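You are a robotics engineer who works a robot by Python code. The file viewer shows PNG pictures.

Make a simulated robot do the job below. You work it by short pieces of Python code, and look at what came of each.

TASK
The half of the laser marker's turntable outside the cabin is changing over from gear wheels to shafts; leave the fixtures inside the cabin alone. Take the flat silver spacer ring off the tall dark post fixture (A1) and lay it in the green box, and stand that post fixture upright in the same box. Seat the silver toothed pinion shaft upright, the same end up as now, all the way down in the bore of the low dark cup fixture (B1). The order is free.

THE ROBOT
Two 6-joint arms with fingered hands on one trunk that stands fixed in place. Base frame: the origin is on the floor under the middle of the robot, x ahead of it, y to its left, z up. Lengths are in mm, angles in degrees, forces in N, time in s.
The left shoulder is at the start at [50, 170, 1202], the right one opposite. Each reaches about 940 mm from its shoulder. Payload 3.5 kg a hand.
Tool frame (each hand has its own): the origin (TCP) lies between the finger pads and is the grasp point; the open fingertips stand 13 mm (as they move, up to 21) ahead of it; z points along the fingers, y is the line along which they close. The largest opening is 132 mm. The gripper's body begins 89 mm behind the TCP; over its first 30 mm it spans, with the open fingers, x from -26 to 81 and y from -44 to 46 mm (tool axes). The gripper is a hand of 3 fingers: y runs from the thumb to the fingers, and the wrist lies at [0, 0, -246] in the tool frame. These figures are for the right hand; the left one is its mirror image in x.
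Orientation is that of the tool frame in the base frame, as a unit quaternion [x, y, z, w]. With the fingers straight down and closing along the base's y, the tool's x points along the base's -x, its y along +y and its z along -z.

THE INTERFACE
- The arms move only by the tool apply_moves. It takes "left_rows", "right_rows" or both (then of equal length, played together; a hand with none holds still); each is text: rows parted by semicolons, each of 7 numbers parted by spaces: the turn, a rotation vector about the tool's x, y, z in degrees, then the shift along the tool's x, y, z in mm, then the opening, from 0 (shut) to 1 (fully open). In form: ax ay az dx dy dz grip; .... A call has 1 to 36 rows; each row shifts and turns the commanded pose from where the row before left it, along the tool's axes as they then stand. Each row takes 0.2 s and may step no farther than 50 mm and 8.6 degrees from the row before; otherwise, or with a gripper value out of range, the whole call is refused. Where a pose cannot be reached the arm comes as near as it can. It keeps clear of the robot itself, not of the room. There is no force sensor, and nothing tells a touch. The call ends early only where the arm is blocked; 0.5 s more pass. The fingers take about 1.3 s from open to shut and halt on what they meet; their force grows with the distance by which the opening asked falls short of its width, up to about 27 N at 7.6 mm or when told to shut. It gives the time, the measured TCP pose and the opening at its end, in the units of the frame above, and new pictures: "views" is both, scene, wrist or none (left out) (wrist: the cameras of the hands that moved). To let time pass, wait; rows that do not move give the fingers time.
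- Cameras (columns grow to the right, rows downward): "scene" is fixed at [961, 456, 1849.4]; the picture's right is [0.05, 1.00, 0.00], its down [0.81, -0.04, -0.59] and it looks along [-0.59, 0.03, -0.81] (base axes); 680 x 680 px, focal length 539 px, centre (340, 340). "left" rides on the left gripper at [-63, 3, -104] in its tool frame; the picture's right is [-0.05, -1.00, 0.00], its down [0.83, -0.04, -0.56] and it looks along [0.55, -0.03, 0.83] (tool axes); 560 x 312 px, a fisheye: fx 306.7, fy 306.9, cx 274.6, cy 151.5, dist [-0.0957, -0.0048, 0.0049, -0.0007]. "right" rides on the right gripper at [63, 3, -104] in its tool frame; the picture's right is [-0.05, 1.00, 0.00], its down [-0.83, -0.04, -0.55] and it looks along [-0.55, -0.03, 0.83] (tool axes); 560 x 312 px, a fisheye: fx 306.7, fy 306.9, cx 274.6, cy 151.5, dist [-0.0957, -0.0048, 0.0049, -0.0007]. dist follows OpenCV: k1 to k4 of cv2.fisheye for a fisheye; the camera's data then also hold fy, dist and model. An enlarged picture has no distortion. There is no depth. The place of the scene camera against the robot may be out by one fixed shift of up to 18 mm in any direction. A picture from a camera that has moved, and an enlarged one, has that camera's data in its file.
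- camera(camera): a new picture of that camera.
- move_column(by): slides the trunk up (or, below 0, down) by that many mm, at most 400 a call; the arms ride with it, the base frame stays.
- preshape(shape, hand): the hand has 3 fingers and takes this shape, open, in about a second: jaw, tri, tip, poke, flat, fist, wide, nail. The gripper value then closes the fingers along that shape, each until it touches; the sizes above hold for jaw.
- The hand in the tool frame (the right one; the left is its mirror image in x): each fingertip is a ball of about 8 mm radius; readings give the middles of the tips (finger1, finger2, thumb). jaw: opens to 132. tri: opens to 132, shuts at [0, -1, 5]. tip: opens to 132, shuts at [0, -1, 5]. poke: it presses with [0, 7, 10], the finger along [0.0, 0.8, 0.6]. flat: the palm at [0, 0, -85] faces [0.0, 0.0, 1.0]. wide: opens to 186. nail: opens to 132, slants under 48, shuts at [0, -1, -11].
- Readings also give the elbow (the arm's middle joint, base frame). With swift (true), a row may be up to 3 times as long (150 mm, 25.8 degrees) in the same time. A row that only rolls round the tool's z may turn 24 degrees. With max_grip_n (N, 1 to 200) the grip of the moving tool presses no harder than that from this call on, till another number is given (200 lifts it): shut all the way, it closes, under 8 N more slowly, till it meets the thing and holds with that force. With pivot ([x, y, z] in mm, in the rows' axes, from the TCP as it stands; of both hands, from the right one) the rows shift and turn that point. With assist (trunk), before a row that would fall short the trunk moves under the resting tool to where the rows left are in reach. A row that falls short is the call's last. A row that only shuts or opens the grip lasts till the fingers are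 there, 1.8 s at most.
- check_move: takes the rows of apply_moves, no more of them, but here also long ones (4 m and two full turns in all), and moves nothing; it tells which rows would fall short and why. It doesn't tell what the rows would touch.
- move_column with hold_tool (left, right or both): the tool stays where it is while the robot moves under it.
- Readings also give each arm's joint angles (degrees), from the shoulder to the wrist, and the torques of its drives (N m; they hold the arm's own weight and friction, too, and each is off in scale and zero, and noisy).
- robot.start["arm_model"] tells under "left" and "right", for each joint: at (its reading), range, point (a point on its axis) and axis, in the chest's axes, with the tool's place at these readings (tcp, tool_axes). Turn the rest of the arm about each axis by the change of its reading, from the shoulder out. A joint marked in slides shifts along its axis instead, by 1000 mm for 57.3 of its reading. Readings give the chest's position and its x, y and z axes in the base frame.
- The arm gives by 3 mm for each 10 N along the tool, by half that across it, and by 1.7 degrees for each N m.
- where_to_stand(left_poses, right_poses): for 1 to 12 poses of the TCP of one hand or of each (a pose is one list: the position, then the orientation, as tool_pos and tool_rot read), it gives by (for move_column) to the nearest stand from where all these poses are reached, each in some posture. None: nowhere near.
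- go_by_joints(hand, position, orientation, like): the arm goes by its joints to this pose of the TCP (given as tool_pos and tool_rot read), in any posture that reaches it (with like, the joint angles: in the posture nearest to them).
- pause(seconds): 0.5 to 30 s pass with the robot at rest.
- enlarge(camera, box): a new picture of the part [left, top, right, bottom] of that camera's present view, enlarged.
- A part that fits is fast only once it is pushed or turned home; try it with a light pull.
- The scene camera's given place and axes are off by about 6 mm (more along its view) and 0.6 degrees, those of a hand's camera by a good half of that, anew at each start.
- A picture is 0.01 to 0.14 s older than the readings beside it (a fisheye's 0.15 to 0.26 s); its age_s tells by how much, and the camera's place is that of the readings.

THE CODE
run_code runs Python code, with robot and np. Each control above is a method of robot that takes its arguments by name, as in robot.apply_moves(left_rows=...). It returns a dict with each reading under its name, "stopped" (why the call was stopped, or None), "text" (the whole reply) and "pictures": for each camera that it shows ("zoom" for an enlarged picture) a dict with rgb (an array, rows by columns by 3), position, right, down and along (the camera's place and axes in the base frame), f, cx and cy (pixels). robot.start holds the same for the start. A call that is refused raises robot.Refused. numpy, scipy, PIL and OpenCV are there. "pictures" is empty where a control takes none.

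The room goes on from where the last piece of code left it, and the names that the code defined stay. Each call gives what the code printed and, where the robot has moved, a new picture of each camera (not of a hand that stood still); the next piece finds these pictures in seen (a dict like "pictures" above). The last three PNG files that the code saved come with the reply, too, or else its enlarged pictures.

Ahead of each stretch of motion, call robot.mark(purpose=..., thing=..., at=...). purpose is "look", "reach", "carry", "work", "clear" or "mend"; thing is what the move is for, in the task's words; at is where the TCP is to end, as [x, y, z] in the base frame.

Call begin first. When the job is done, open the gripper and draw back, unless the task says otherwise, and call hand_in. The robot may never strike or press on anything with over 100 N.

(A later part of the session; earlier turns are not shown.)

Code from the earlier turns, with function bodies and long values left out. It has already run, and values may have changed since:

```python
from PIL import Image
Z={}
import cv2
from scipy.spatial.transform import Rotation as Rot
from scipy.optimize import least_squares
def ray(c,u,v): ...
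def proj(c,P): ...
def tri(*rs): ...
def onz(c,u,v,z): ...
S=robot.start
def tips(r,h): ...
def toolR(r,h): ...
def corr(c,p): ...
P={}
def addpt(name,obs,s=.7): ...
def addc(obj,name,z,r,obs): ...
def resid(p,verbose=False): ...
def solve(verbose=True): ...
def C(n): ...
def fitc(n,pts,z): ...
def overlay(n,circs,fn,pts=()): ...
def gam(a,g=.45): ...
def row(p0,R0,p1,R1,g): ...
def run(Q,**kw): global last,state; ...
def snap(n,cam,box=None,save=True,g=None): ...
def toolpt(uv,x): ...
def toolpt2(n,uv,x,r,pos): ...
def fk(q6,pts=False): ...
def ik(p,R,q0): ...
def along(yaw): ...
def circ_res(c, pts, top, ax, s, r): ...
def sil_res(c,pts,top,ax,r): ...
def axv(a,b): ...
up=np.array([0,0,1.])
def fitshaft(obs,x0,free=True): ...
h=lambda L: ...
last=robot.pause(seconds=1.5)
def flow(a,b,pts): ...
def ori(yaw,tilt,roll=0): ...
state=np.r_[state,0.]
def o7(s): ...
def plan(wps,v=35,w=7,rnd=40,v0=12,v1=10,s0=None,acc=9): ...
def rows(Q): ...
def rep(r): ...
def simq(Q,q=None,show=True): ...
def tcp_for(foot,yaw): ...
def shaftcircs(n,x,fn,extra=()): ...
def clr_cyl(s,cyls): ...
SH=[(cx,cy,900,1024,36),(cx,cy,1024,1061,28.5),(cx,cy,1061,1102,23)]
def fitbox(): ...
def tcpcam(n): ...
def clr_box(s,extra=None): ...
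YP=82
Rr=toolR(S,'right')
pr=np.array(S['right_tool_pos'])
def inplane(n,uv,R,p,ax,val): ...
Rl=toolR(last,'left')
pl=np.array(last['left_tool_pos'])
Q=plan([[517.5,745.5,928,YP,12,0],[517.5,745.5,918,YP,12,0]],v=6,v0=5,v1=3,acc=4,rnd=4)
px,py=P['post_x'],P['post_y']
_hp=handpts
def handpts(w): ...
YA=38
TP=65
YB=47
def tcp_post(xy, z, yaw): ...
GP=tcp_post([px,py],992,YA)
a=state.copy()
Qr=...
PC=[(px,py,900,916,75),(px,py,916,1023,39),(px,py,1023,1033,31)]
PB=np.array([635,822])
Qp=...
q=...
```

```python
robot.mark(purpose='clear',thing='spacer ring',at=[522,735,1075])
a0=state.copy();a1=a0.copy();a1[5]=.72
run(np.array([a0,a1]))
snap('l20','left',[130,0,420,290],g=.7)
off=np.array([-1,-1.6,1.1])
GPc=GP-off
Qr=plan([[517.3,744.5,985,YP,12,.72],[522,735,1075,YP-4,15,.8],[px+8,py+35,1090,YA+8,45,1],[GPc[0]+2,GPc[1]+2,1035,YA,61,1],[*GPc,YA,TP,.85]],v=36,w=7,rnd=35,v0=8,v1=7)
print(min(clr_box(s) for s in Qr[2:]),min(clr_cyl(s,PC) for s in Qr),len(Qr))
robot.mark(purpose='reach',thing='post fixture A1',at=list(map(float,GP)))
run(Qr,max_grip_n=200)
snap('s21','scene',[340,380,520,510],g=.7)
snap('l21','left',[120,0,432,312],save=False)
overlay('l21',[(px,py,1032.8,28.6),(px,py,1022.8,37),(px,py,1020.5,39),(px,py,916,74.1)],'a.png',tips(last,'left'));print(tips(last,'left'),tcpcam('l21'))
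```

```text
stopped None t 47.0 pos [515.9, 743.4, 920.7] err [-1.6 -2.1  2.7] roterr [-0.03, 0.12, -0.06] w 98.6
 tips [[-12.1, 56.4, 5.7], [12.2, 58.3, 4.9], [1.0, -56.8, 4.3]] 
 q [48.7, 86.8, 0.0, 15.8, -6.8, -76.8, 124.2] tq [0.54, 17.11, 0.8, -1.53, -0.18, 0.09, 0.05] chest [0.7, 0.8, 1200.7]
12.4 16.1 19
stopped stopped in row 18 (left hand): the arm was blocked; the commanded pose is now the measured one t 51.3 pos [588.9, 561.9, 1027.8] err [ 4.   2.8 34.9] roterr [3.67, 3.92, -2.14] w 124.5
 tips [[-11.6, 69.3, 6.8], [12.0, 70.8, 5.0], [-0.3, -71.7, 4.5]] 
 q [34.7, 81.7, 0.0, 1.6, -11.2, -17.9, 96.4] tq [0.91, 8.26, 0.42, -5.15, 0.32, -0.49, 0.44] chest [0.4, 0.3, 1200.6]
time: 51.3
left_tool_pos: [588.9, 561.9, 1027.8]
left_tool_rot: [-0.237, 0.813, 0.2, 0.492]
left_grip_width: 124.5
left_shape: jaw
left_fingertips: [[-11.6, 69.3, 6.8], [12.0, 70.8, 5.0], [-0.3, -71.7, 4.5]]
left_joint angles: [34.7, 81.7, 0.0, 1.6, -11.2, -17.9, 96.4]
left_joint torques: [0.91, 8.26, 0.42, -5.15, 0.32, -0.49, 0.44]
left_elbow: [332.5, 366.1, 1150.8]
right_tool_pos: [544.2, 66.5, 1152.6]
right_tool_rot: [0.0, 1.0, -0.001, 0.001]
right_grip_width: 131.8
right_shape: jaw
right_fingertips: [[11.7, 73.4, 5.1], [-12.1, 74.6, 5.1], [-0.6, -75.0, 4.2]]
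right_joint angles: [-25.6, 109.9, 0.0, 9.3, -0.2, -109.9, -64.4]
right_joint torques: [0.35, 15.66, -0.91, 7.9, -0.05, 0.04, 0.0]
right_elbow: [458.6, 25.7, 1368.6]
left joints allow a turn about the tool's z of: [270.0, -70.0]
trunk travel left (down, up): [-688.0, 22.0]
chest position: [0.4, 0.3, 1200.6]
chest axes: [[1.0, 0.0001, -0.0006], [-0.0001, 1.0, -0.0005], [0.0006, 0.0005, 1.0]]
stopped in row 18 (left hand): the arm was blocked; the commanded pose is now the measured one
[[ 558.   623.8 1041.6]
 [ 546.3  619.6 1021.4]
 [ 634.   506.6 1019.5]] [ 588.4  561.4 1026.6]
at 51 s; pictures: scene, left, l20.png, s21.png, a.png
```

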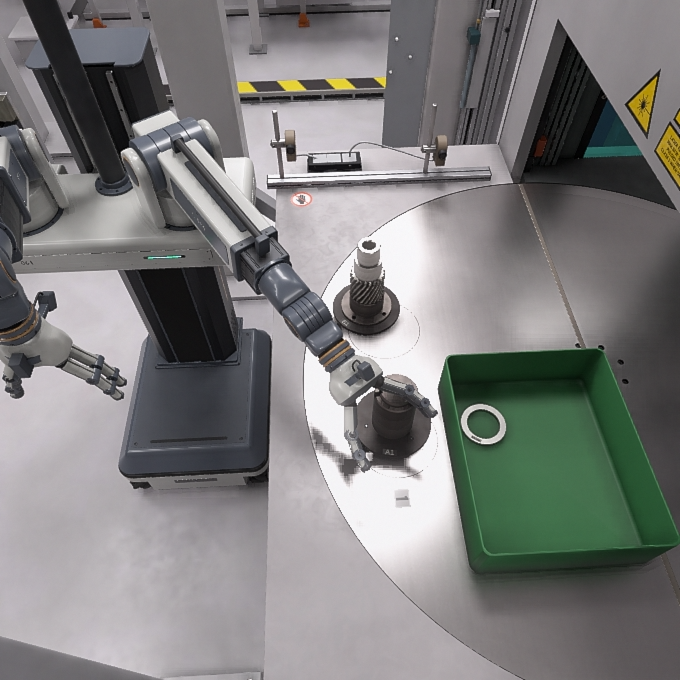

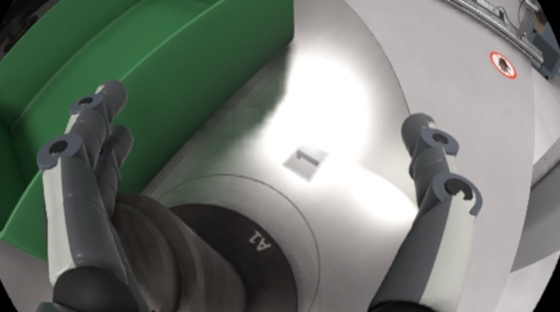

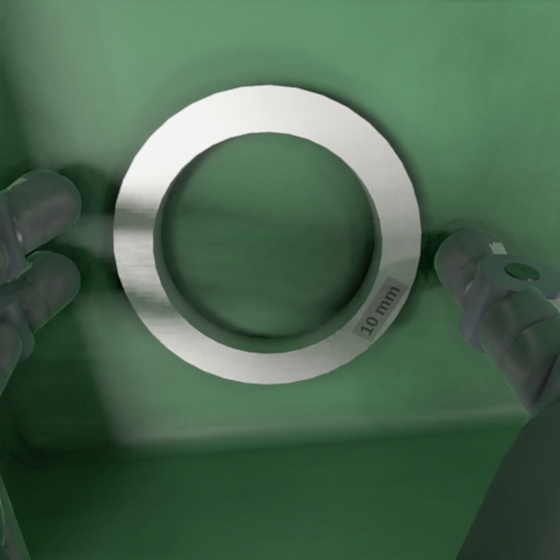

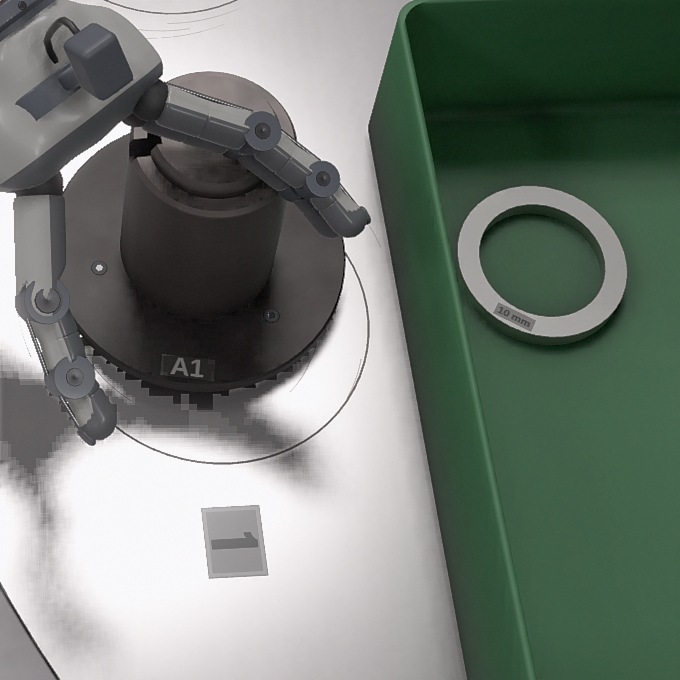

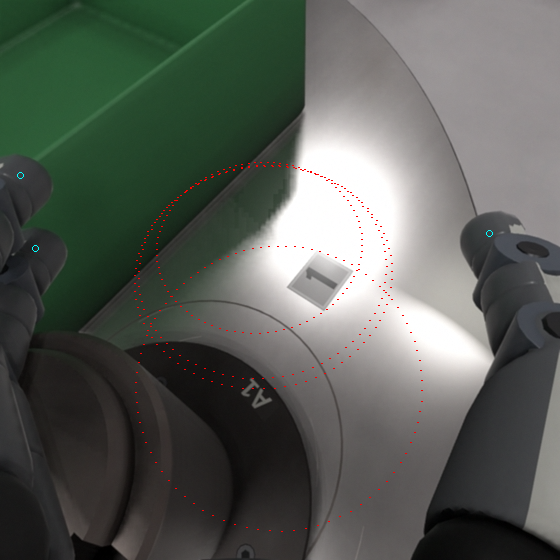

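```python
def meas_state(r,g):
    R=Rot.from_quat(r['left_tool_rot'])
    s=least_squares(lambda a:(ori(*a).inv()*R).as_rotvec(degrees=True),state[[3,4,6]]).x
    return np.array([*r['left_tool_pos'],s[0],s[1],g,s[2]])
state=meas_state(last,.85);print(state)
snap('s22','scene',[340,360,445,465],g=.55)
snap('l22','left',[70,150,340,312],g=.55)
snap('r22','right',[480,60,560,180],g=.55)
b=fitc('s21',[(344,245),(300,345),(200,384),(100,355),(64,190),(125,125)],916);print('base',b)
```

```text
[ 588.9  561.9 1027.8   38.4   64.2    0.8    5.9]
base [499.7 569.4  75.1]
at 51 s; pictures: s22.png, l22.png, r22.png
```

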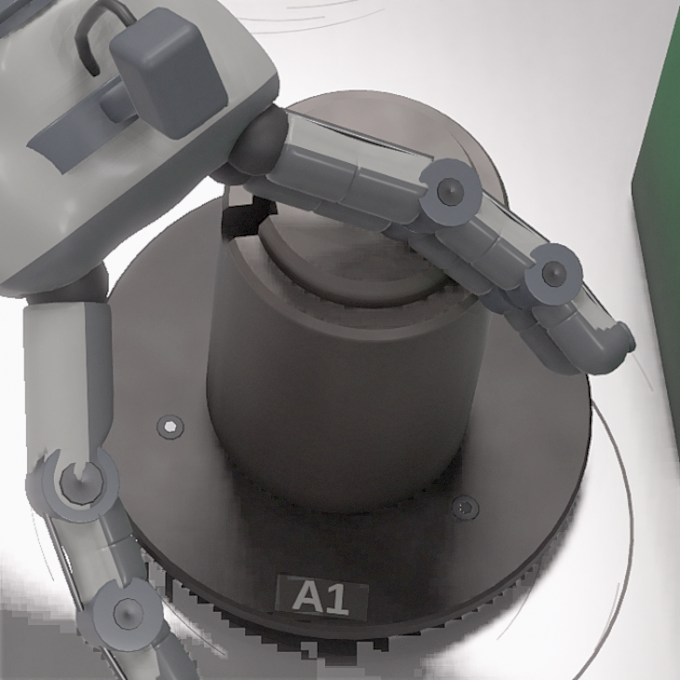

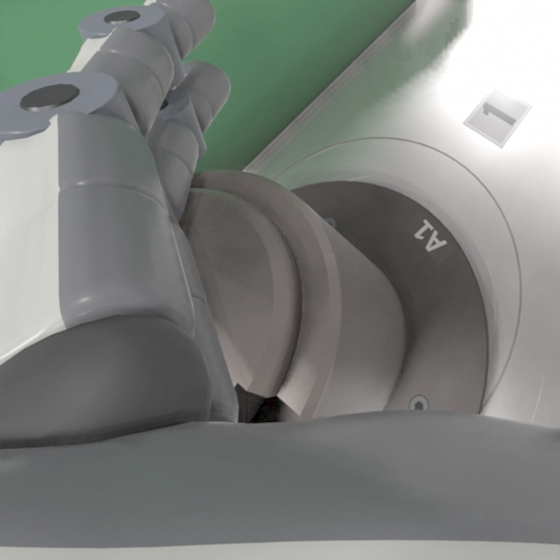

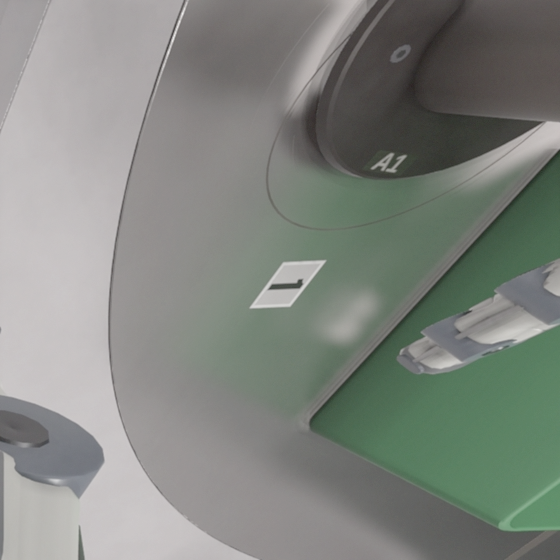

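```python
def fitpost(obs,x0):
    def f(x):
        top=np.array([x[0],x[1],x[2]]);ax=axv(*x[3:5]);out=[]
        for n,kind,pts,s,r,w in obs:
            c=C(n);pts=np.array(pts,float)
            out+=[w*e for e in (circ_res(c,pts,top,ax,s,r) if kind=='c' else sil_res(c,pts,top,ax,r))]
        return np.r_[out,(x[2]-x0[2])*.05]
    s=least_squares(f,x0,loss='soft_l1',f_scale=.5);x=s.x;print('res',np.round(s.fun,1));print('top',x[:3],'lean',x[3:5].round(2).tolist(),'foot',x[:3]-131*axv(*x[3:5]));return x
xp=fitpost([('s22','c',[(591,400),(540,548),(350,627),(180,572),(110,300),(200,207)],116.8,74.1,1),
 ('s22','c',[(350,90),(440,110),(504,190)],10,37,.7),
 ('s22','c',[(207,390),(250,475),(350,513),(430,487)],116.8,39,.7),
 ('l22','c',[(350,180),(440,215),(488,330),(485,395)],116.8,74.1,1),
 ('l22','c',[(215,203),(265,255),(275,320),(255,380)],0,28.6,1),
 ('r22','c',[(390,178),(345,165),(328,120),(360,35),(480,152)],116.8,74.1,.7)],[500,569,1032.8,0,0])
px,py=xp[:2]
PC=[(px,py,900,916,75),(px,py,916,1023,39),(px,py,1023,1033,31)]
YA=75;YB=65
GP=tcp_post([px,py],992,YA);GPc=GP-np.array([-.5,-1,1]);print(GP)
Qm=plan([[state[0]-4,state[1],1068,39,62,1,3],[GPc[0]+12,GPc[1]+3,1072,YA-6,60,1],[*(GPc+[0,2,62]),YA,62,1]],v=28,w=7,rnd=22,v0=8,v1=8)
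q=None
for s in Qm:
    q=simq([s],q,False);print(s,q,clr_box(s),clr_cyl(s,PC),clr_cyl(s,SH))
Qp=plan([[*GP,YA,TP,1],[*(GP+[0,0,135]),YA,TP,.6],[*tcp_post(PB,1127,YB),YB,TP,.6],[*tcp_post(PB,997,YB),YB,TP,.6]],s0=Qm[-1],rnd=25)
for s in Qp:
    q=simq([s],q,False);print(s,q,clr_box(s),clr_cyl(s,PC))
```

```text
res [-0.2 -0.3  0.2 -0.3  0.6 -0.2 -0.  -0.8 -1.4  0.5  0.9  0.1 -0.5  0.2
 -3.2 -2.1 -2.4  0.3 -0.1 -1.  -0.2 -0.2  0.5  0.9 -0.5  2.  -0.1]
top [ 500.   569.8 1031.6] lean [-0.54, -0.57] foot [501.2 571.1 900.6]
[499.6 568.5 994. ]
[ 588.9  561.9 1027.8   38.4   64.2    0.8    5.9] [ 34.7  81.4   1.7 -10.9 -17.6  96.1] 44.2 -5.2 172.8
[ 588.1  561.9 1036.1   38.5   63.7    0.9    5.3] [ 34.7  82.6   1.7 -10.2 -19.3  96.1] 44.5 0.6 174.7
[ 586.3  561.9 1051.8   38.8   62.9    0.9    4.1] [ 34.7  85.1   1.6  -9.5 -22.6  96.5] 48.4 13.2 179.5
[ 575.4  563.3 1068.    42.9   61.8    1.     2.6] [ 33.7  87.7   1.2 -17.9 -27.4 107.7] 57.1 23.7 191.4
[ 560.   565.5 1069.4   49.3   61.3    1.     2. ] [ 32.   88.    0.9 -29.9 -31.4 122.7] 60.5 20.4 200.4
[ 544.6  567.7 1070.2   55.6   60.9    1.     1.3] [ 30.4  88.3   0.8 -38.6 -36.5 134.3] 64.3 19.9 202.0
[ 529.9  569.9 1071.    61.7   60.5    1.     0.7] [ 29.1  88.7   0.8 -44.6 -41.9 143. ] 68.4 23.5 196.8
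[ 517.7  571.5 1070.8   66.7   60.3    1.     0.3] [ 28.   88.7   0.9 -48.4 -46.5 149.2] 71.8 29.1 186.3
[ 508.9  572.1 1066.6   70.7   60.6    1.     0. ] [ 27.1  88.    1.  -52.  -49.6 154.7] 73.1 32.6 178.7
[ 503.4  571.7 1059.6   73.4   61.5    1.     0. ] [ 26.3  86.7   1.  -55.4 -51.4 159.4] 73.2 31.6 172.2
[ 500.1  571.5 1055.    75.    62.     1.     0. ] [ 25.8  85.8   1.1 -57.4 -52.5 162.2] 73.5 31.5 168.2
[ 500.1  571.5 1055.    75.    62.     1.     0. ] [ 25.8  85.8   1.1 -57.4 -52.5 162.2] 73.5 31.5
[ 500.   570.9 1043.3   75.    62.6    1.     0. ] [ 25.6  84.    1.1 -59.4 -51.5 164.7] 68.2 24.7
[ 499.8  569.9 1022.9   75.    63.6    1.     0. ] [ 25.3  80.8   1.2 -63.  -50.  169.3] 61.6 19.9
[ 499.6  568.5 1018.9   75.    65.     0.9    0. ] [ 24.9  79.6   1.1 -65.9 -49.6 172.2] 63.6 18.6
[ 499.6  568.5 1053.1   75.    65.     0.8    0. ] [ 24.9  84.    0.9 -62.6 -51.6 167. ] 77.9 20.6
[ 499.6  568.5 1087.5   75.    65.     0.7    0. ] [ 24.9  88.5   0.7 -59.5 -53.7 162. ] 95.1 39.8
[ 501.8  572.5 1120.9   74.8   65.     0.6    0. ] [ 25.3  92.9   0.9 -56.7 -55.6 157.1] 115.9 68.3
[ 516.8  600.7 1129.    73.7   65.     0.6    0. ] [ 28.   93.8   2.3 -54.4 -52.9 153.5] 106.5 77.3
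[ 533.   631.  1129.    72.5   65.     0.6    0. ] [ 30.7  93.6   3.8 -52.4 -49.7 150.8] 95.9 85.9
[ 549.2  661.2 1129.    71.3   65.     0.6    0. ] [ 33.1  93.4   5.3 -50.3 -46.8 148. ] 93.7 98.5
[ 565.4  691.5 1129.    70.1   65.     0.6    0. ] [ 35.2  93.2   6.9 -48.1 -44.1 145.1] 99.5 99.6
[ 581.5  721.8 1129.    68.9   65.     0.6    0. ] [ 37.2  93.1   8.5 -45.8 -41.7 142.2] 110.3 103.7
[ 597.7  752.1 1129.    67.7   65.     0.6    0. ] [ 38.9  92.9  10.2 -43.3 -39.5 139.1] 119.2 116.7
[ 613.9  782.3 1129.    66.5   65.     0.6    0. ] [ 40.5  92.8  11.8 -40.6 -37.6 135.9] 118.8 132.8
[ 629.8  812.1 1125.5   65.3   65.     0.6    0. ] [ 42.   92.3  13.5 -38.2 -35.6 133. ] 120.3 149.6
[ 634.4  820.8 1095.    65.    65.     0.6    0. ] [ 42.4  89.7  14.  -39.8 -33.  134.9] 95.0 126.0
[ 634.4  820.8 1065.4   65.    65.     0.6    0. ] [ 42.4  87.1  14.  -42.4 -31.1 138.1] 68.7 99.1
[ 634.4  820.8 1041.    65.    65.     0.6    0. ] [ 42.4  85.   14.1 -44.9 -29.6 140.9] 47.1 77.2
[ 634.4  820.8 1021.8   65.    65.     0.6    0. ] [ 42.4  83.4  14.3 -47.  -28.4 143.4] 31.8 60.3
[ 634.4  820.8 1007.8   65.    65.     0.6    0. ] [ 42.4  82.2  14.4 -48.7 -27.7 145.3] 23.8 47.2
[634.4 820.8 999.   65.   65.    0.6   0. ] [ 42.4  81.5  14.4 -49.8 -27.2 146.5] 16.9 39.1
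at 51 s; pictures: none, as the robot has not moved
```

```python
q0=np.array([25,80,1,-60,-48,165.])
for TP in (55,58,60,62):
    for YA in (62,65,68,71,74):
        g=tcp_post([px,py],992,YA)
        qa=simq([np.r_[g,YA,TP,0,0]],q0,False);qb=simq([np.r_[g+[0,0,70],YA,TP,0,0]],q0,False)
        print(TP,YA,qa,qb[2].round(1))
```

```text
55 62 [ 31.8  81.    0.2 -42.1 -37.9 144. ] -0.1
55 65 [ 30.5  81.1   0.5 -45.  -40.9 148.6] 0.2
55 68 [ 29.4  81.2   0.9 -47.4 -44.  152.7] 0.6
55 71 [ 28.3  81.3   1.3 -49.3 -47.1 156.3] 1.0
55 74 [ 27.4  81.5   1.7 -50.8 -50.2 159.5] 1.4
58 62 [ 31.3  79.3  -0.1 -48.2 -35.5 149.9] -0.5
58 65 [ 30.   79.5   0.3 -50.9 -38.8 154.2] -0.1
58 68 [ 28.8  79.7   0.7 -53.  -42.2 157.9] 0.3
58 71 [ 27.7  79.8   1.1 -54.6 -45.5 161.2] 0.7
58 74 [ 26.7  80.    1.5 -55.8 -48.9 164. ] 1.1
60 62 [ 30.9  78.2  -0.2 -52.8 -34.1 154.3] -0.7
60 65 [ 29.6  78.4   0.2 -55.2 -37.6 158.3] -0.3
60 68 [ 28.4  78.6   0.5 -57.  -41.2 161.7] 0.1
60 71 [ 27.3  78.8   1.  -58.3 -44.7 164.6] 0.5
60 74 [ 26.2  79.    1.4 -59.3 -48.2 167.2] 1.0
62 62 [ 30.6  77.1  -0.3 -57.7 -32.9 159.1] -0.9
62 65 [ 29.3  77.3   0.1 -59.7 -36.6 162.6] -0.5
62 68 [ 28.   77.5   0.4 -61.1 -40.4 165.6] -0.1
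62 71 [ 26.9  77.7   0.9 -62.1 -44.  168.2] 0.3
62 74 [ 25.8  77.9   1.3 -62.9 -47.7 170.5] 0.8
at 51 s; pictures: none, as the robot has not moved
```

```python
TP=60;YA=72;YB=62;px,py=500.5,570.2
PC=[(px,py,900,916,75),(px,py,916,1023,39),(px,py,1023,1033,31)]
GP=tcp_post([px,py],992,YA);GPc=GP-np.array([-.5,-1,1]);print(GP)
Qm=plan([[state[0]-3,state[1]+1,1068,39,61,1,3],[GPc[0]+12,GPc[1]+4,1072,YA-5,58,1],[*(GPc+[0,1,55]),YA,59,1]],v=28,w=7,rnd=22,v0=8,v1=8)
q=None;qs=[]
for s in Qm:
    q=simq([s],q,False);qs.append([*q,clr_box(s),clr_cyl(s,PC)])
print(np.array(qs))
robot.mark(purpose='mend',thing='post fixture A1',at=list(map(float,GP)))
run(Qm)
snap('s23','scene',[330,350,450,470],save=False)
snap('l23','left',[120,0,432,312],save=False)
pc_=[(px,py,1032.8,28.6),(px,py,1022.8,37),(px,py,916,74.1)]
for n in ('s23','l23'):Z[n]['rgb']=gam(Z[n]['rgb'],.65)
overlay('l23',pc_,'a.png',tips(last,'left'));overlay('s23',pc_,'b.png',tips(last,'left'));print(tcpcam('l23'))
```

```text
[500.1 569.1 994.4]
[[ 34.7  81.4   1.7 -10.9 -17.6  96.1  44.2  -5.8]
 [ 34.7  82.9   1.7 -10.  -19.8  95.9  44.4   1.4]
 [ 34.7  85.9   1.7  -9.2 -24.3  96.5  49.   15.9]
 [ 33.5  88.4   1.3 -19.  -29.8 109.6  57.2  23.9]
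 [ 32.   88.9   1.  -30.  -34.4 123.7  60.5  20.3]
 [ 30.5  89.3   0.9 -37.7 -39.9 134.5  64.5  22.1]
 [ 29.5  89.7   0.9 -42.4 -44.9 142.   68.2  27.9]
 [ 28.6  89.    0.9 -46.3 -48.2 148.2  69.3  31.7]
 [ 27.8  87.4   0.9 -49.7 -49.5 153.2  68.6  29. ]
 [ 27.3  86.4   0.9 -51.6 -50.2 156.   66.9  28. ]]
stopped None t 54.3 pos [500.4, 571.7, 1048.5] err [-0.2  0.6  0.1] roterr [-0.65, -0.64, 0.47] w 130.5
 tips [[-11.9, 73.7, 5.8], [12.3, 74.6, 5.6], [0.4, -74.5, 4.7]] 
 q [27.6, 86.9, 0.0, 0.8, -50.9, -50.3, 156.0] tq [0.84, 10.48, 0.41, -1.98, -0.73, 0.36, 0.03] chest [0.7, 0.4, 1200.7]
[ 500.5  573.8 1047.7]
at 54 s; pictures: scene, left, a.png, b.png
```

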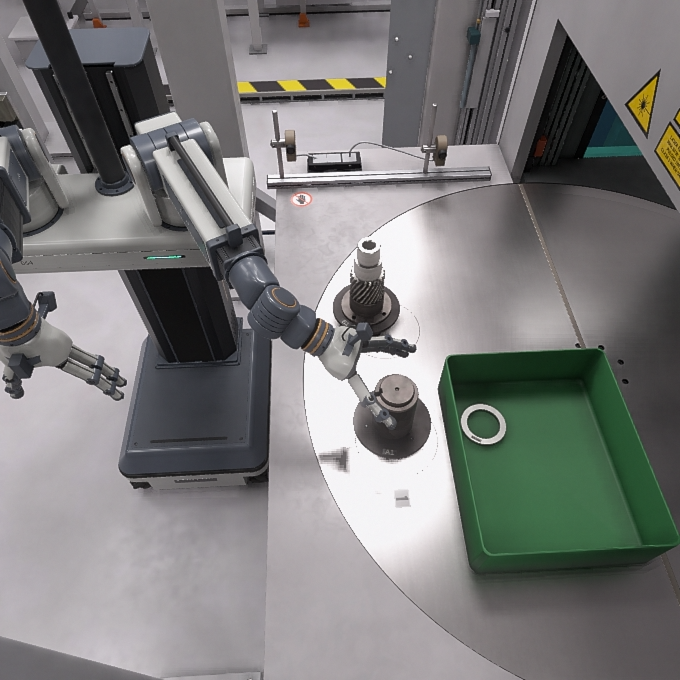

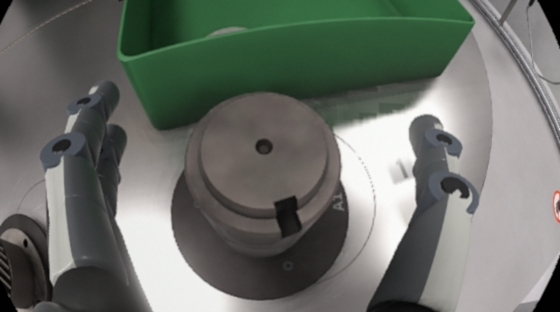

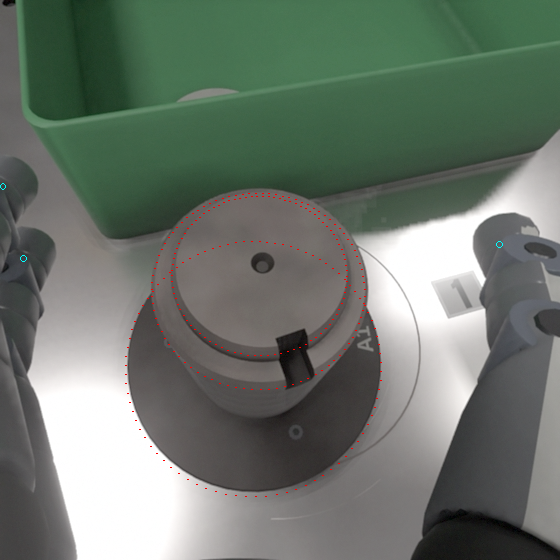

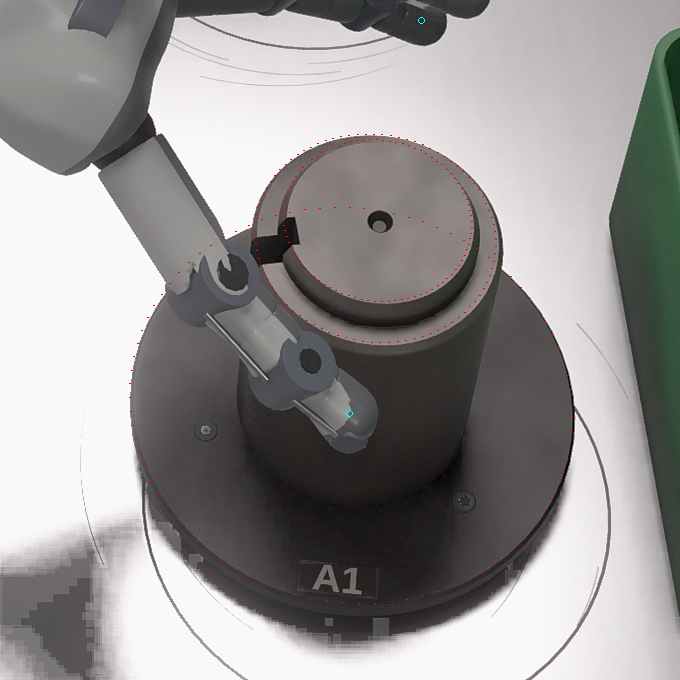

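```python
state=meas_state(last,1);state[:3]=.5*(state[:3]+tcpcam('l23'));print(state)
px,py=501.2,571.3
PC=[(px,py,900,916,75),(px,py,916,1023,39),(px,py,1023,1033,31)]
GP=tcp_post([px,py],992,YA)
robot.mark(purpose='reach',thing='post fixture A1',at=list(map(float,GP)))
Q=plan([[*GP,YA,TP,.8]],v=16,v0=8,v1=7,acc=6)
run(Q)
snap('l24','left',[120,0,432,312],save=False)
R=toolR(last,'left');print(R.T@(np.array([px,py,992])-tcpcam('l24')))
pc_=[(px,py,1032.8,28.6),(px,py,1022.8,37),(px,py,916,74.1)]
Z['l24']['rgb']=gam(Z['l24']['rgb'],.65)
overlay('l24',pc_,'a.png',tips(last,'left'))
```

```text
[ 500.5  572.7 1048.1   72.    58.6    1.    -1. ]
stopped None t 56.0 pos [501.7, 568.7, 992.7] err [ 0.9 -1.5 -1.7] roterr [-0.08, 0.01, 0.44] w 107.4
 tips [[-12.6, 59.9, 6.1], [11.5, 59.9, 5.5], [-0.4, -60.9, 4.9]] 
 q [26.7, 79.0, 0.0, 1.2, -58.7, -46.4, 165.7] tq [0.02, 11.52, 0.55, -4.7, -0.56, 0.21, 0.03] chest [0.6, 0.4, 1200.7]
[-1.4  1.1  1.7]
at 56 s; pictures: scene, left, a.png
```

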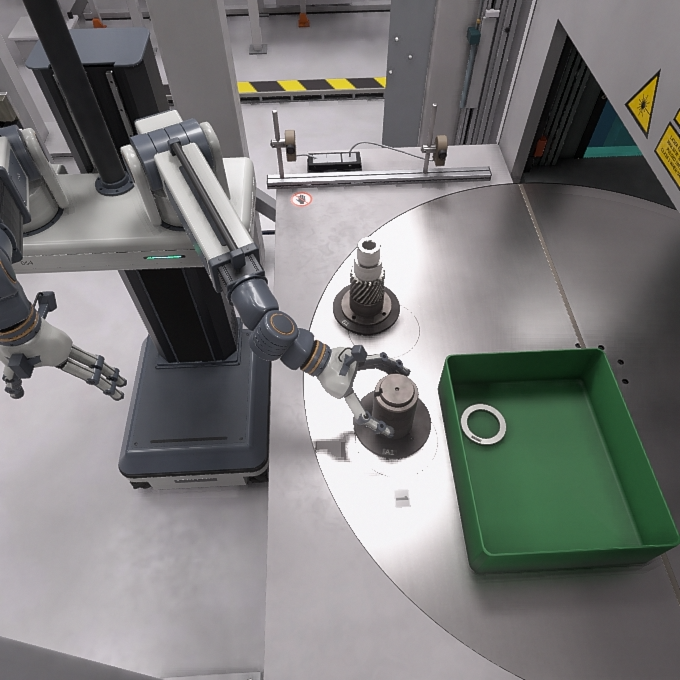

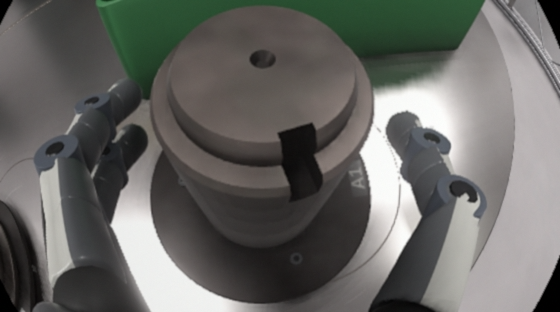

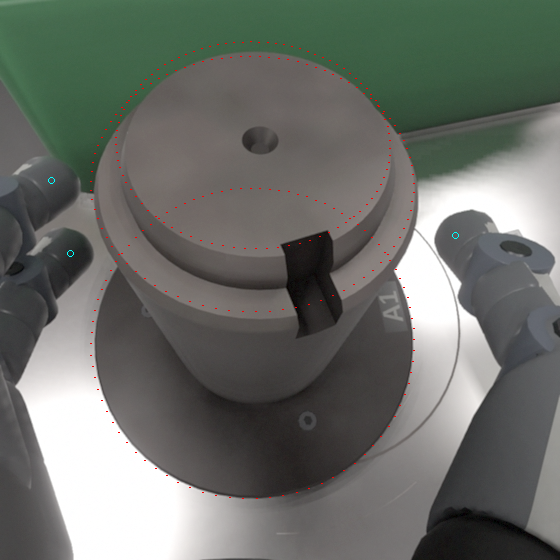

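```python
a=state.copy();b=a.copy();b[5]=0
run(np.array([a,b]),max_grip_n=200)
r25=last
snap('l25','left',[120,0,432,312],save=False);snap('s25','scene',[330,350,450,470],save=False)
robot.mark(purpose='carry',thing='post fixture A1',at=list(map(float,tcp_post(PB,997,YB))))
a=state.copy();a[2]+=15
run(plan([a],v=5,v0=4,v1=5,acc=3))
snap('l26','left',[120,0,432,312],save=False);snap('s26','scene',[330,350,450,470],g=.65)
def flow(a,b,pts,lv=2):
    g=lambda n:cv2.cvtColor(Z[n]['rgb'],cv2.COLOR_RGB2GRAY)
    p=np.array(pts,np.float32).reshape(-1,1,2)
    q,st,_=cv2.calcOpticalFlowPyrLK(g(a),g(b),p,None,winSize=(31,31),maxLevel=lv)
    return (q-p).reshape(-1,2)
print(flow('l25','l26',[(260,140),(283,246),(328,232),(298,336),(307,421),(392,305)]))
print(flow('s25','s26',[(380,222),(205,430),(463,502),(338,578)]))
Image.fromarray(gam(np.hstack([Z['l25']['rgb'],Z['l26']['rgb']]),.65)).save('a.png')
```

```text
stopped None t 58.4 pos [501.5, 569.1, 992.7] err [ 0.7 -1.1 -1.7] roterr [-0.01, 0.18, 0.44] w 70.7
 tips [[-12.8, 44.0, 5.1], [12.4, 45.2, 4.5], [-0.8, -44.0, 3.7]] 
 q [26.8, 79.0, 0.0, 1.2, -58.8, -46.4, 165.7] tq [-0.26, 11.15, 0.66, -4.07, -0.62, 0.25, 0.07] chest [0.6, 0.5, 1200.7]
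stopped None t 60.4 pos [500.8, 568.2, 1007.7] err [-0.  -2.  -1.7] roterr [-0.17, 0.14, 0.41] w 70.7
 tips [[-12.8, 44.0, 5.1], [11.4, 44.2, 5.0], [-0.8, -44.0, 3.7]] 
 q [26.7, 81.2, 0.0, 0.9, -56.9, -47.6, 163.2] tq [1.26, 22.99, 0.45, -6.26, -3.91, 1.51, 0.02] chest [2.7, 2.1, 1201.2]
[[-0.5  5.7]
 [-0.5  6.7]
 [-1.4  6.7]
 [-0.5  3.7]
 [-0.3 -1.8]
 [-1.  -1.2]]
[[  1.8 -26.5]
 [  2.2 -20.2]
 [  5.5 -20.9]
 [ 15.8  26.1]]
at 60 s; pictures: scene, left, s26.png, a.png
```

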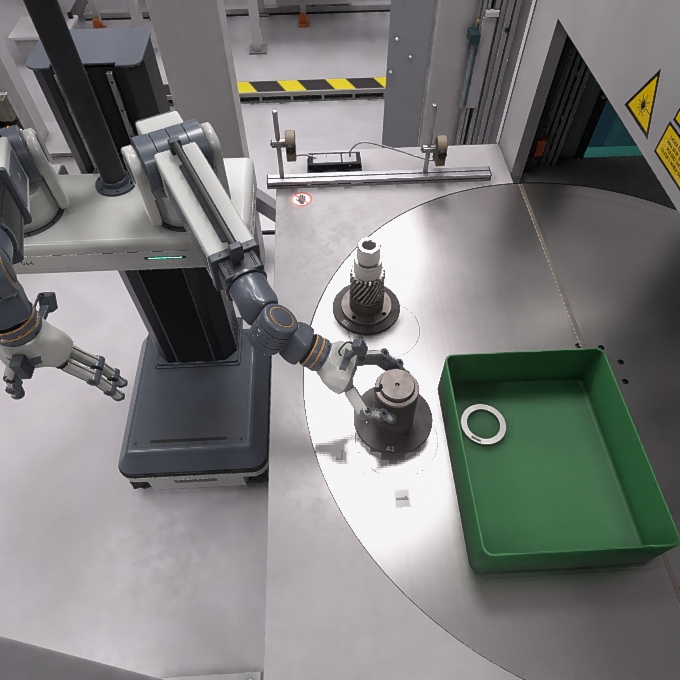

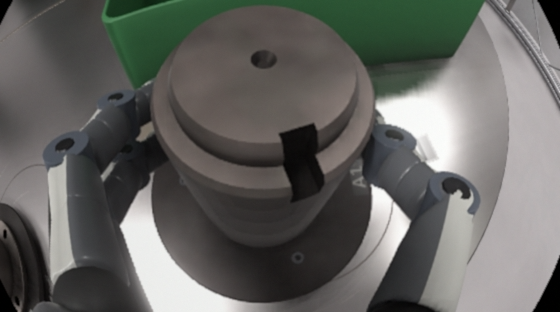

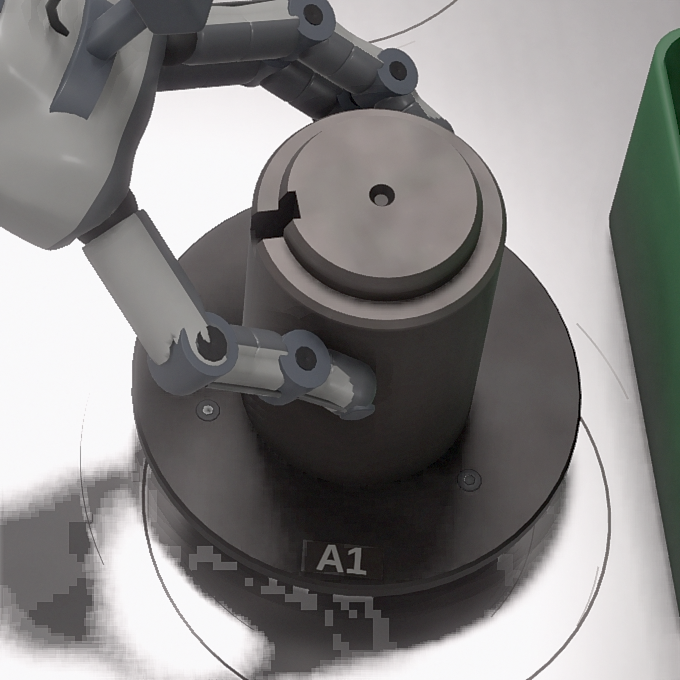

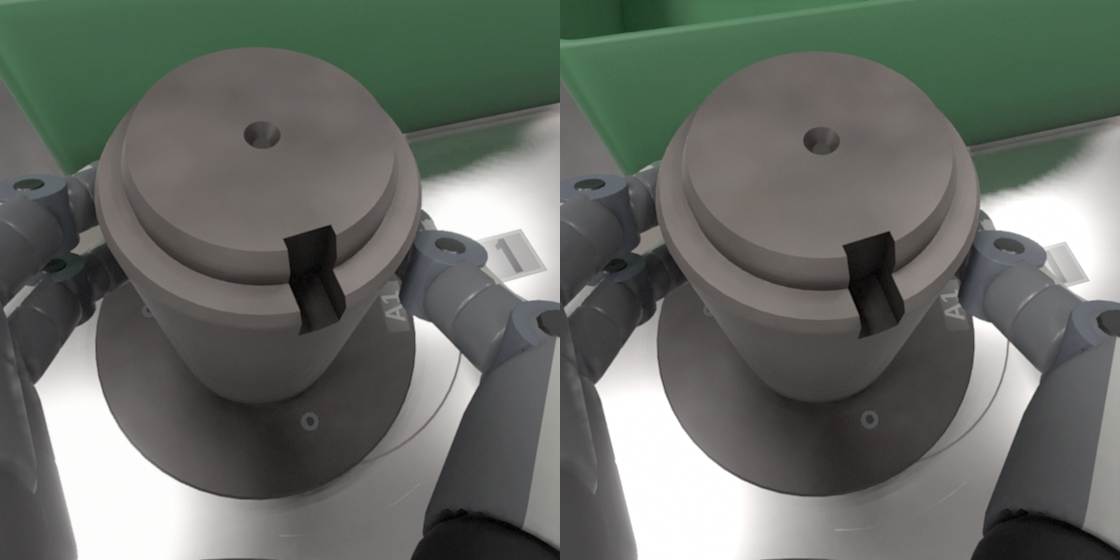

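```python
YB=60
zc=state[2]-15   # commanded TCP height with the post standing on the table
B=tcp_post(PB,992,YB)
Q=plan([[state[0],state[1],zc+142,YA,TP,0],[B[0],B[1],zc+142,YB,TP,0],[B[0],B[1],zc+5+13,YB,TP,0]],v=20,w=4,v0=4,v1=4,acc=2.5,rnd=35)
q=None;qs=[];t=np.linspace(0,2*np.pi,48)
for s in Q:
    q=simq([s],q,False);ex=np.vstack([s[:3]+np.stack([76*np.cos(t),76*np.sin(t),dz_+0*t],1) for dz_ in (-94,-78)])
    qs.append([*q,clr_box(s,ex),clr_cyl(s,SH)])
qs=np.array(qs);print(len(Q),qs.min(0),qs.max(0))
if len(Q)<=37 and qs[:,6].min()>12:
    run(Q)
    snap('l27','left',[120,0,432,312],save=False);snap('s27','scene',[450,370,620,540],g=.65)
    print(flow('l26','l27',[(260,141),(283,246),(328,232),(298,336),(307,421),(392,305)]))
    Image.fromarray(gam(np.hstack([Z['l26']['rgb'],Z['l27']['rgb']]),.65)).save('a.png')
```

```text
35 [ 27.   80.8   0.7 -57.  -55.5 117.6  20.1 162.9] [ 44.2  97.1  14.4 -23.7 -28.5 163.1  68.3 292.4]
stopped None t 68.2 pos [633.3, 818.8, 1010.9] err [-1.1 -2.2 -1.5] roterr [-0.08, 0.0, 0.38] w 70.0
 tips [[-12.8, 44.0, 5.1], [11.4, 44.2, 5.0], [-0.8, -44.0, 3.7]] 
 q [44.1, 84.6, 0.0, 14.1, -29.8, -29.0, 125.0] tq [0.49, 35.79, 0.66, -4.65, -1.61, 4.23, 0.03] chest [2.5, 3.7, 1201.1]
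[[-0.1  7. ]
 [ 0.8  8.2]
 [-0.6  8.2]
 [ 0.6  3.9]
 [-0.4 -2.5]
 [58.4 98.1]]
at 68 s; pictures: scene, left, s27.png, a.png
```

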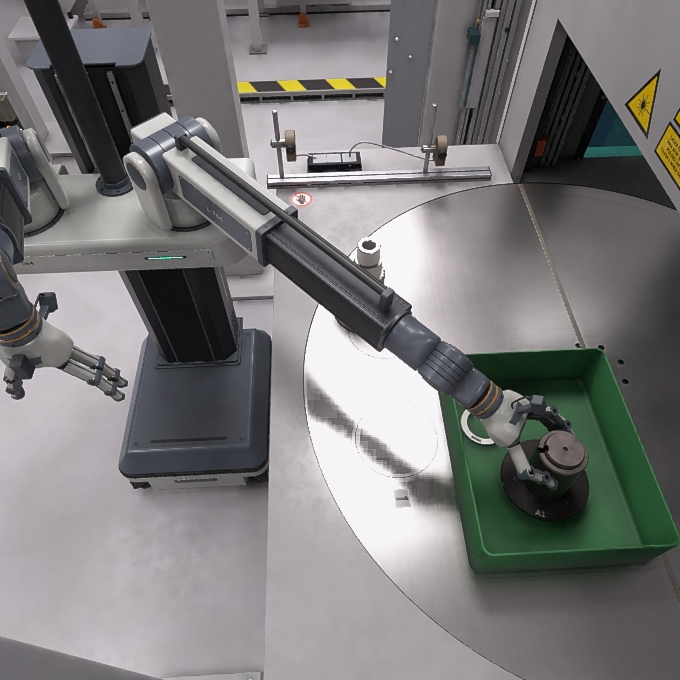

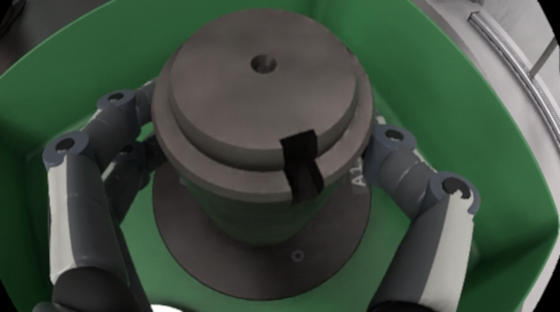

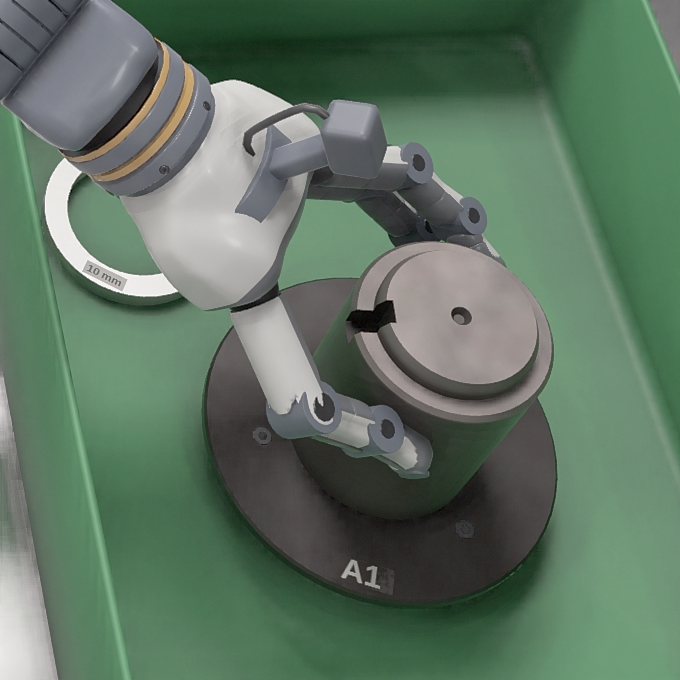

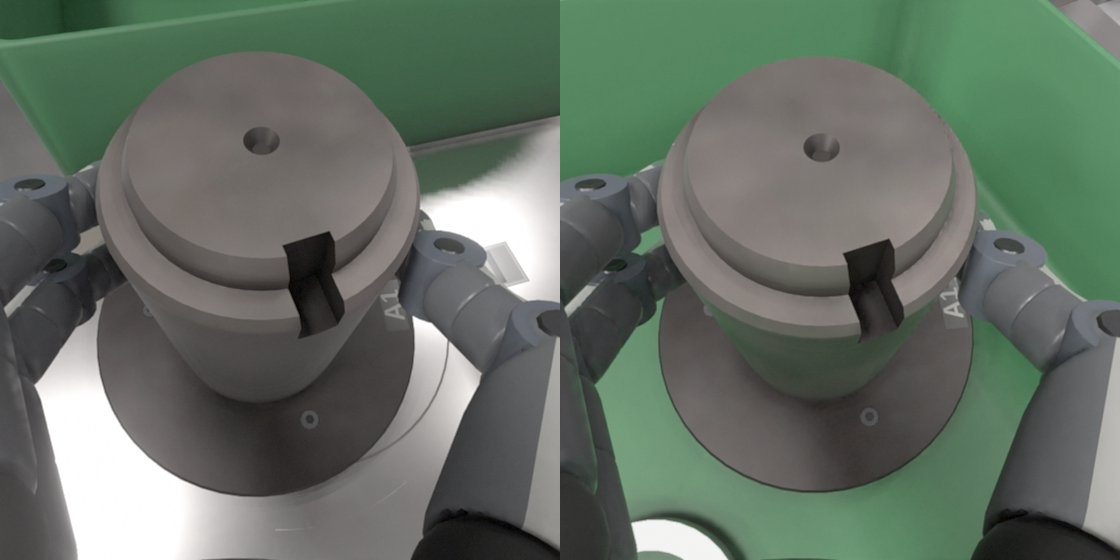

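```python
a=state.copy();a[2]-=16;a[4]=58
run(plan([a],v=4,w=1.5,v0=4,v1=2.5,acc=3))
snap('l28','left',[120,0,432,312],save=False);snap('s28','scene',[450,370,620,540],g=.65)
print(flow('l27','l28',[(260,148),(284,254),(328,240),(298,340),(307,418)]))
```

```text
stopped None t 69.4 pos [633.9, 818.5, 998.6] err [-0.5 -2.5  2.2] roterr [0.1, -0.05, 0.29] w 70.0
 tips [[-12.8, 44.0, 5.1], [11.4, 44.2, 5.0], [-0.8, -44.0, 3.7]] 
 q [44.2, 84.1, 0.0, 14.4, -28.3, -30.0, 123.6] tq [1.08, 27.54, 0.75, -3.23, -1.06, 2.87, 0.09] chest [0.9, 2.6, 1202.0]
[[ 0.1 -0.1]
 [ 0.4  0.4]
 [ 0.3  0.4]
 [ 0.4  0.2]
 [-0.3 -1.2]]
at 69 s; pictures: scene, left, s28.png
```

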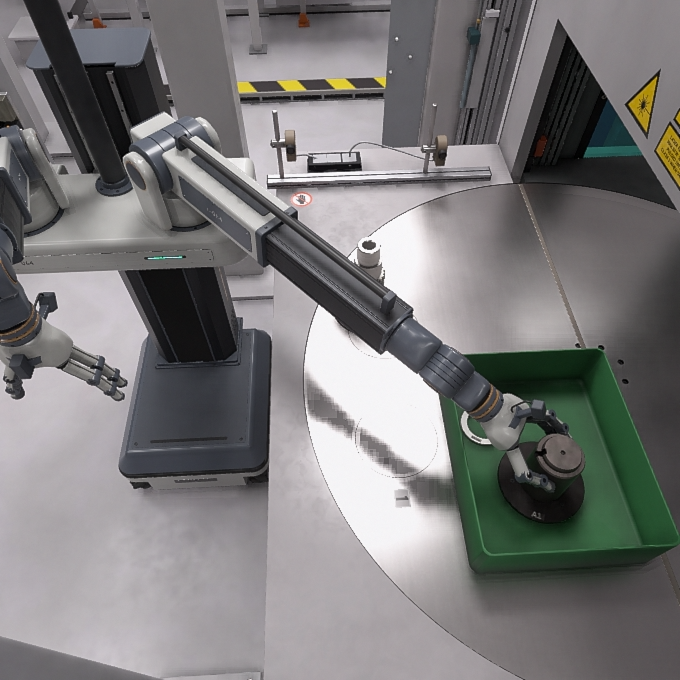

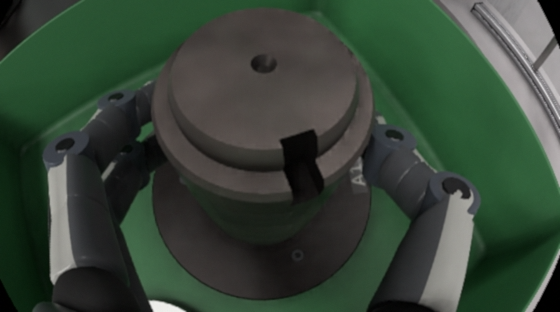

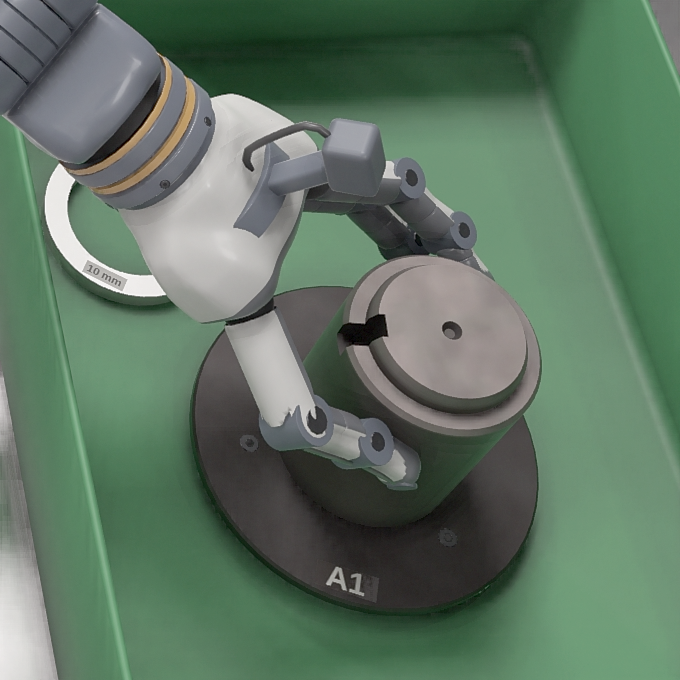

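```python
a=state.copy();b=a.copy();b[2]-=2;c=b.copy();c[5]=.9
END=[545,610,1150]
robot.mark(purpose='clear',thing='post fixture A1',at=END)
run(np.array([a,b,c]))
PC=[(634,820,905,921,75),(634,820,921,1028,39),(634,820,1028,1038,31)]
Q=plan([[c[0]-12,c[1]-20,1085,YB,56,1],[*END,50,40,1]],v=34,w=6,v0=7,v1=8,rnd=45)
q=None;qs=[]
for s in Q:
    q=simq([s],q,False);qs.append([*q,clr_box(s),clr_cyl(s,PC),clr_cyl(s,SH)])
qs=np.array(qs);print(len(Q),qs.min(0),qs.max(0))
snap('l29','left',[120,0,432,312],save=False)
print(flow('l28','l29',[(260,148),(284,254),(328,240),(298,340),(307,418)]))
if qs[:,6:].min()>8 and qs[:,2].min()>.1:
    run(Q)
    snap('s30','scene',[425,335,680,590],g=.7)
    snap('s31','scene',[322,225,432,335],g=.6)
    print(flow('s13z','s31',[(291,91),(245,124),(338,125),(197,572),(384,550)]))
```

```text
stopped None t 71.9 pos [635.0, 818.3, 994.4] err [ 0.6 -2.7  0. ] roterr [-0.36, 0.04, 0.19] w 119.5
 tips [[-12.3, 67.5, 4.4], [11.2, 67.8, 6.9], [0.0, -69.5, 3.8]] 
 q [44.3, 83.6, 0.0, 14.5, -27.9, -29.8, 123.5] tq [0.87, 16.84, 0.51, -2.97, -0.39, 0.67, 0.13] chest [1.6, 0.9, 1200.3]
14 [ 38.9  83.4   6.  -27.9 -65.8 101.7  32.2  16.7 242.1] [ 44.3 105.   14.7  -7.8 -29.4 123.2 116.8 200.5 269.4]
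[[  3.  -18.4]
 [  5.4 -14.8]
 [  7.4 -15.3]
 [  5.8  -9.1]
 [  1.8  -3.9]]
stopped None t 74.9 pos [544.1, 606.6, 1150.5] err [-0.9 -3.4  0.5] roterr [0.07, -0.04, 0.41] w 131.8
 tips [[-11.9, 73.6, 5.1], [11.7, 73.4, 5.1], [-0.4, -75.2, 4.0]] 
 q [38.7, 105.4, 0.0, 5.8, -8.2, -66.1, 102.3] tq [-0.15, 13.2, 0.28, 6.84, -0.31, 0.44, 0.05] chest [1.5, 0.6, 1200.3]
[[-48.1  -1.2]
 [-54.6 -16. ]
 [ 11.1 -55. ]
 [  0.2   0. ]
 [-97.7 136.6]]
at 75 s; pictures: scene, left, s30.png, s31.png
```

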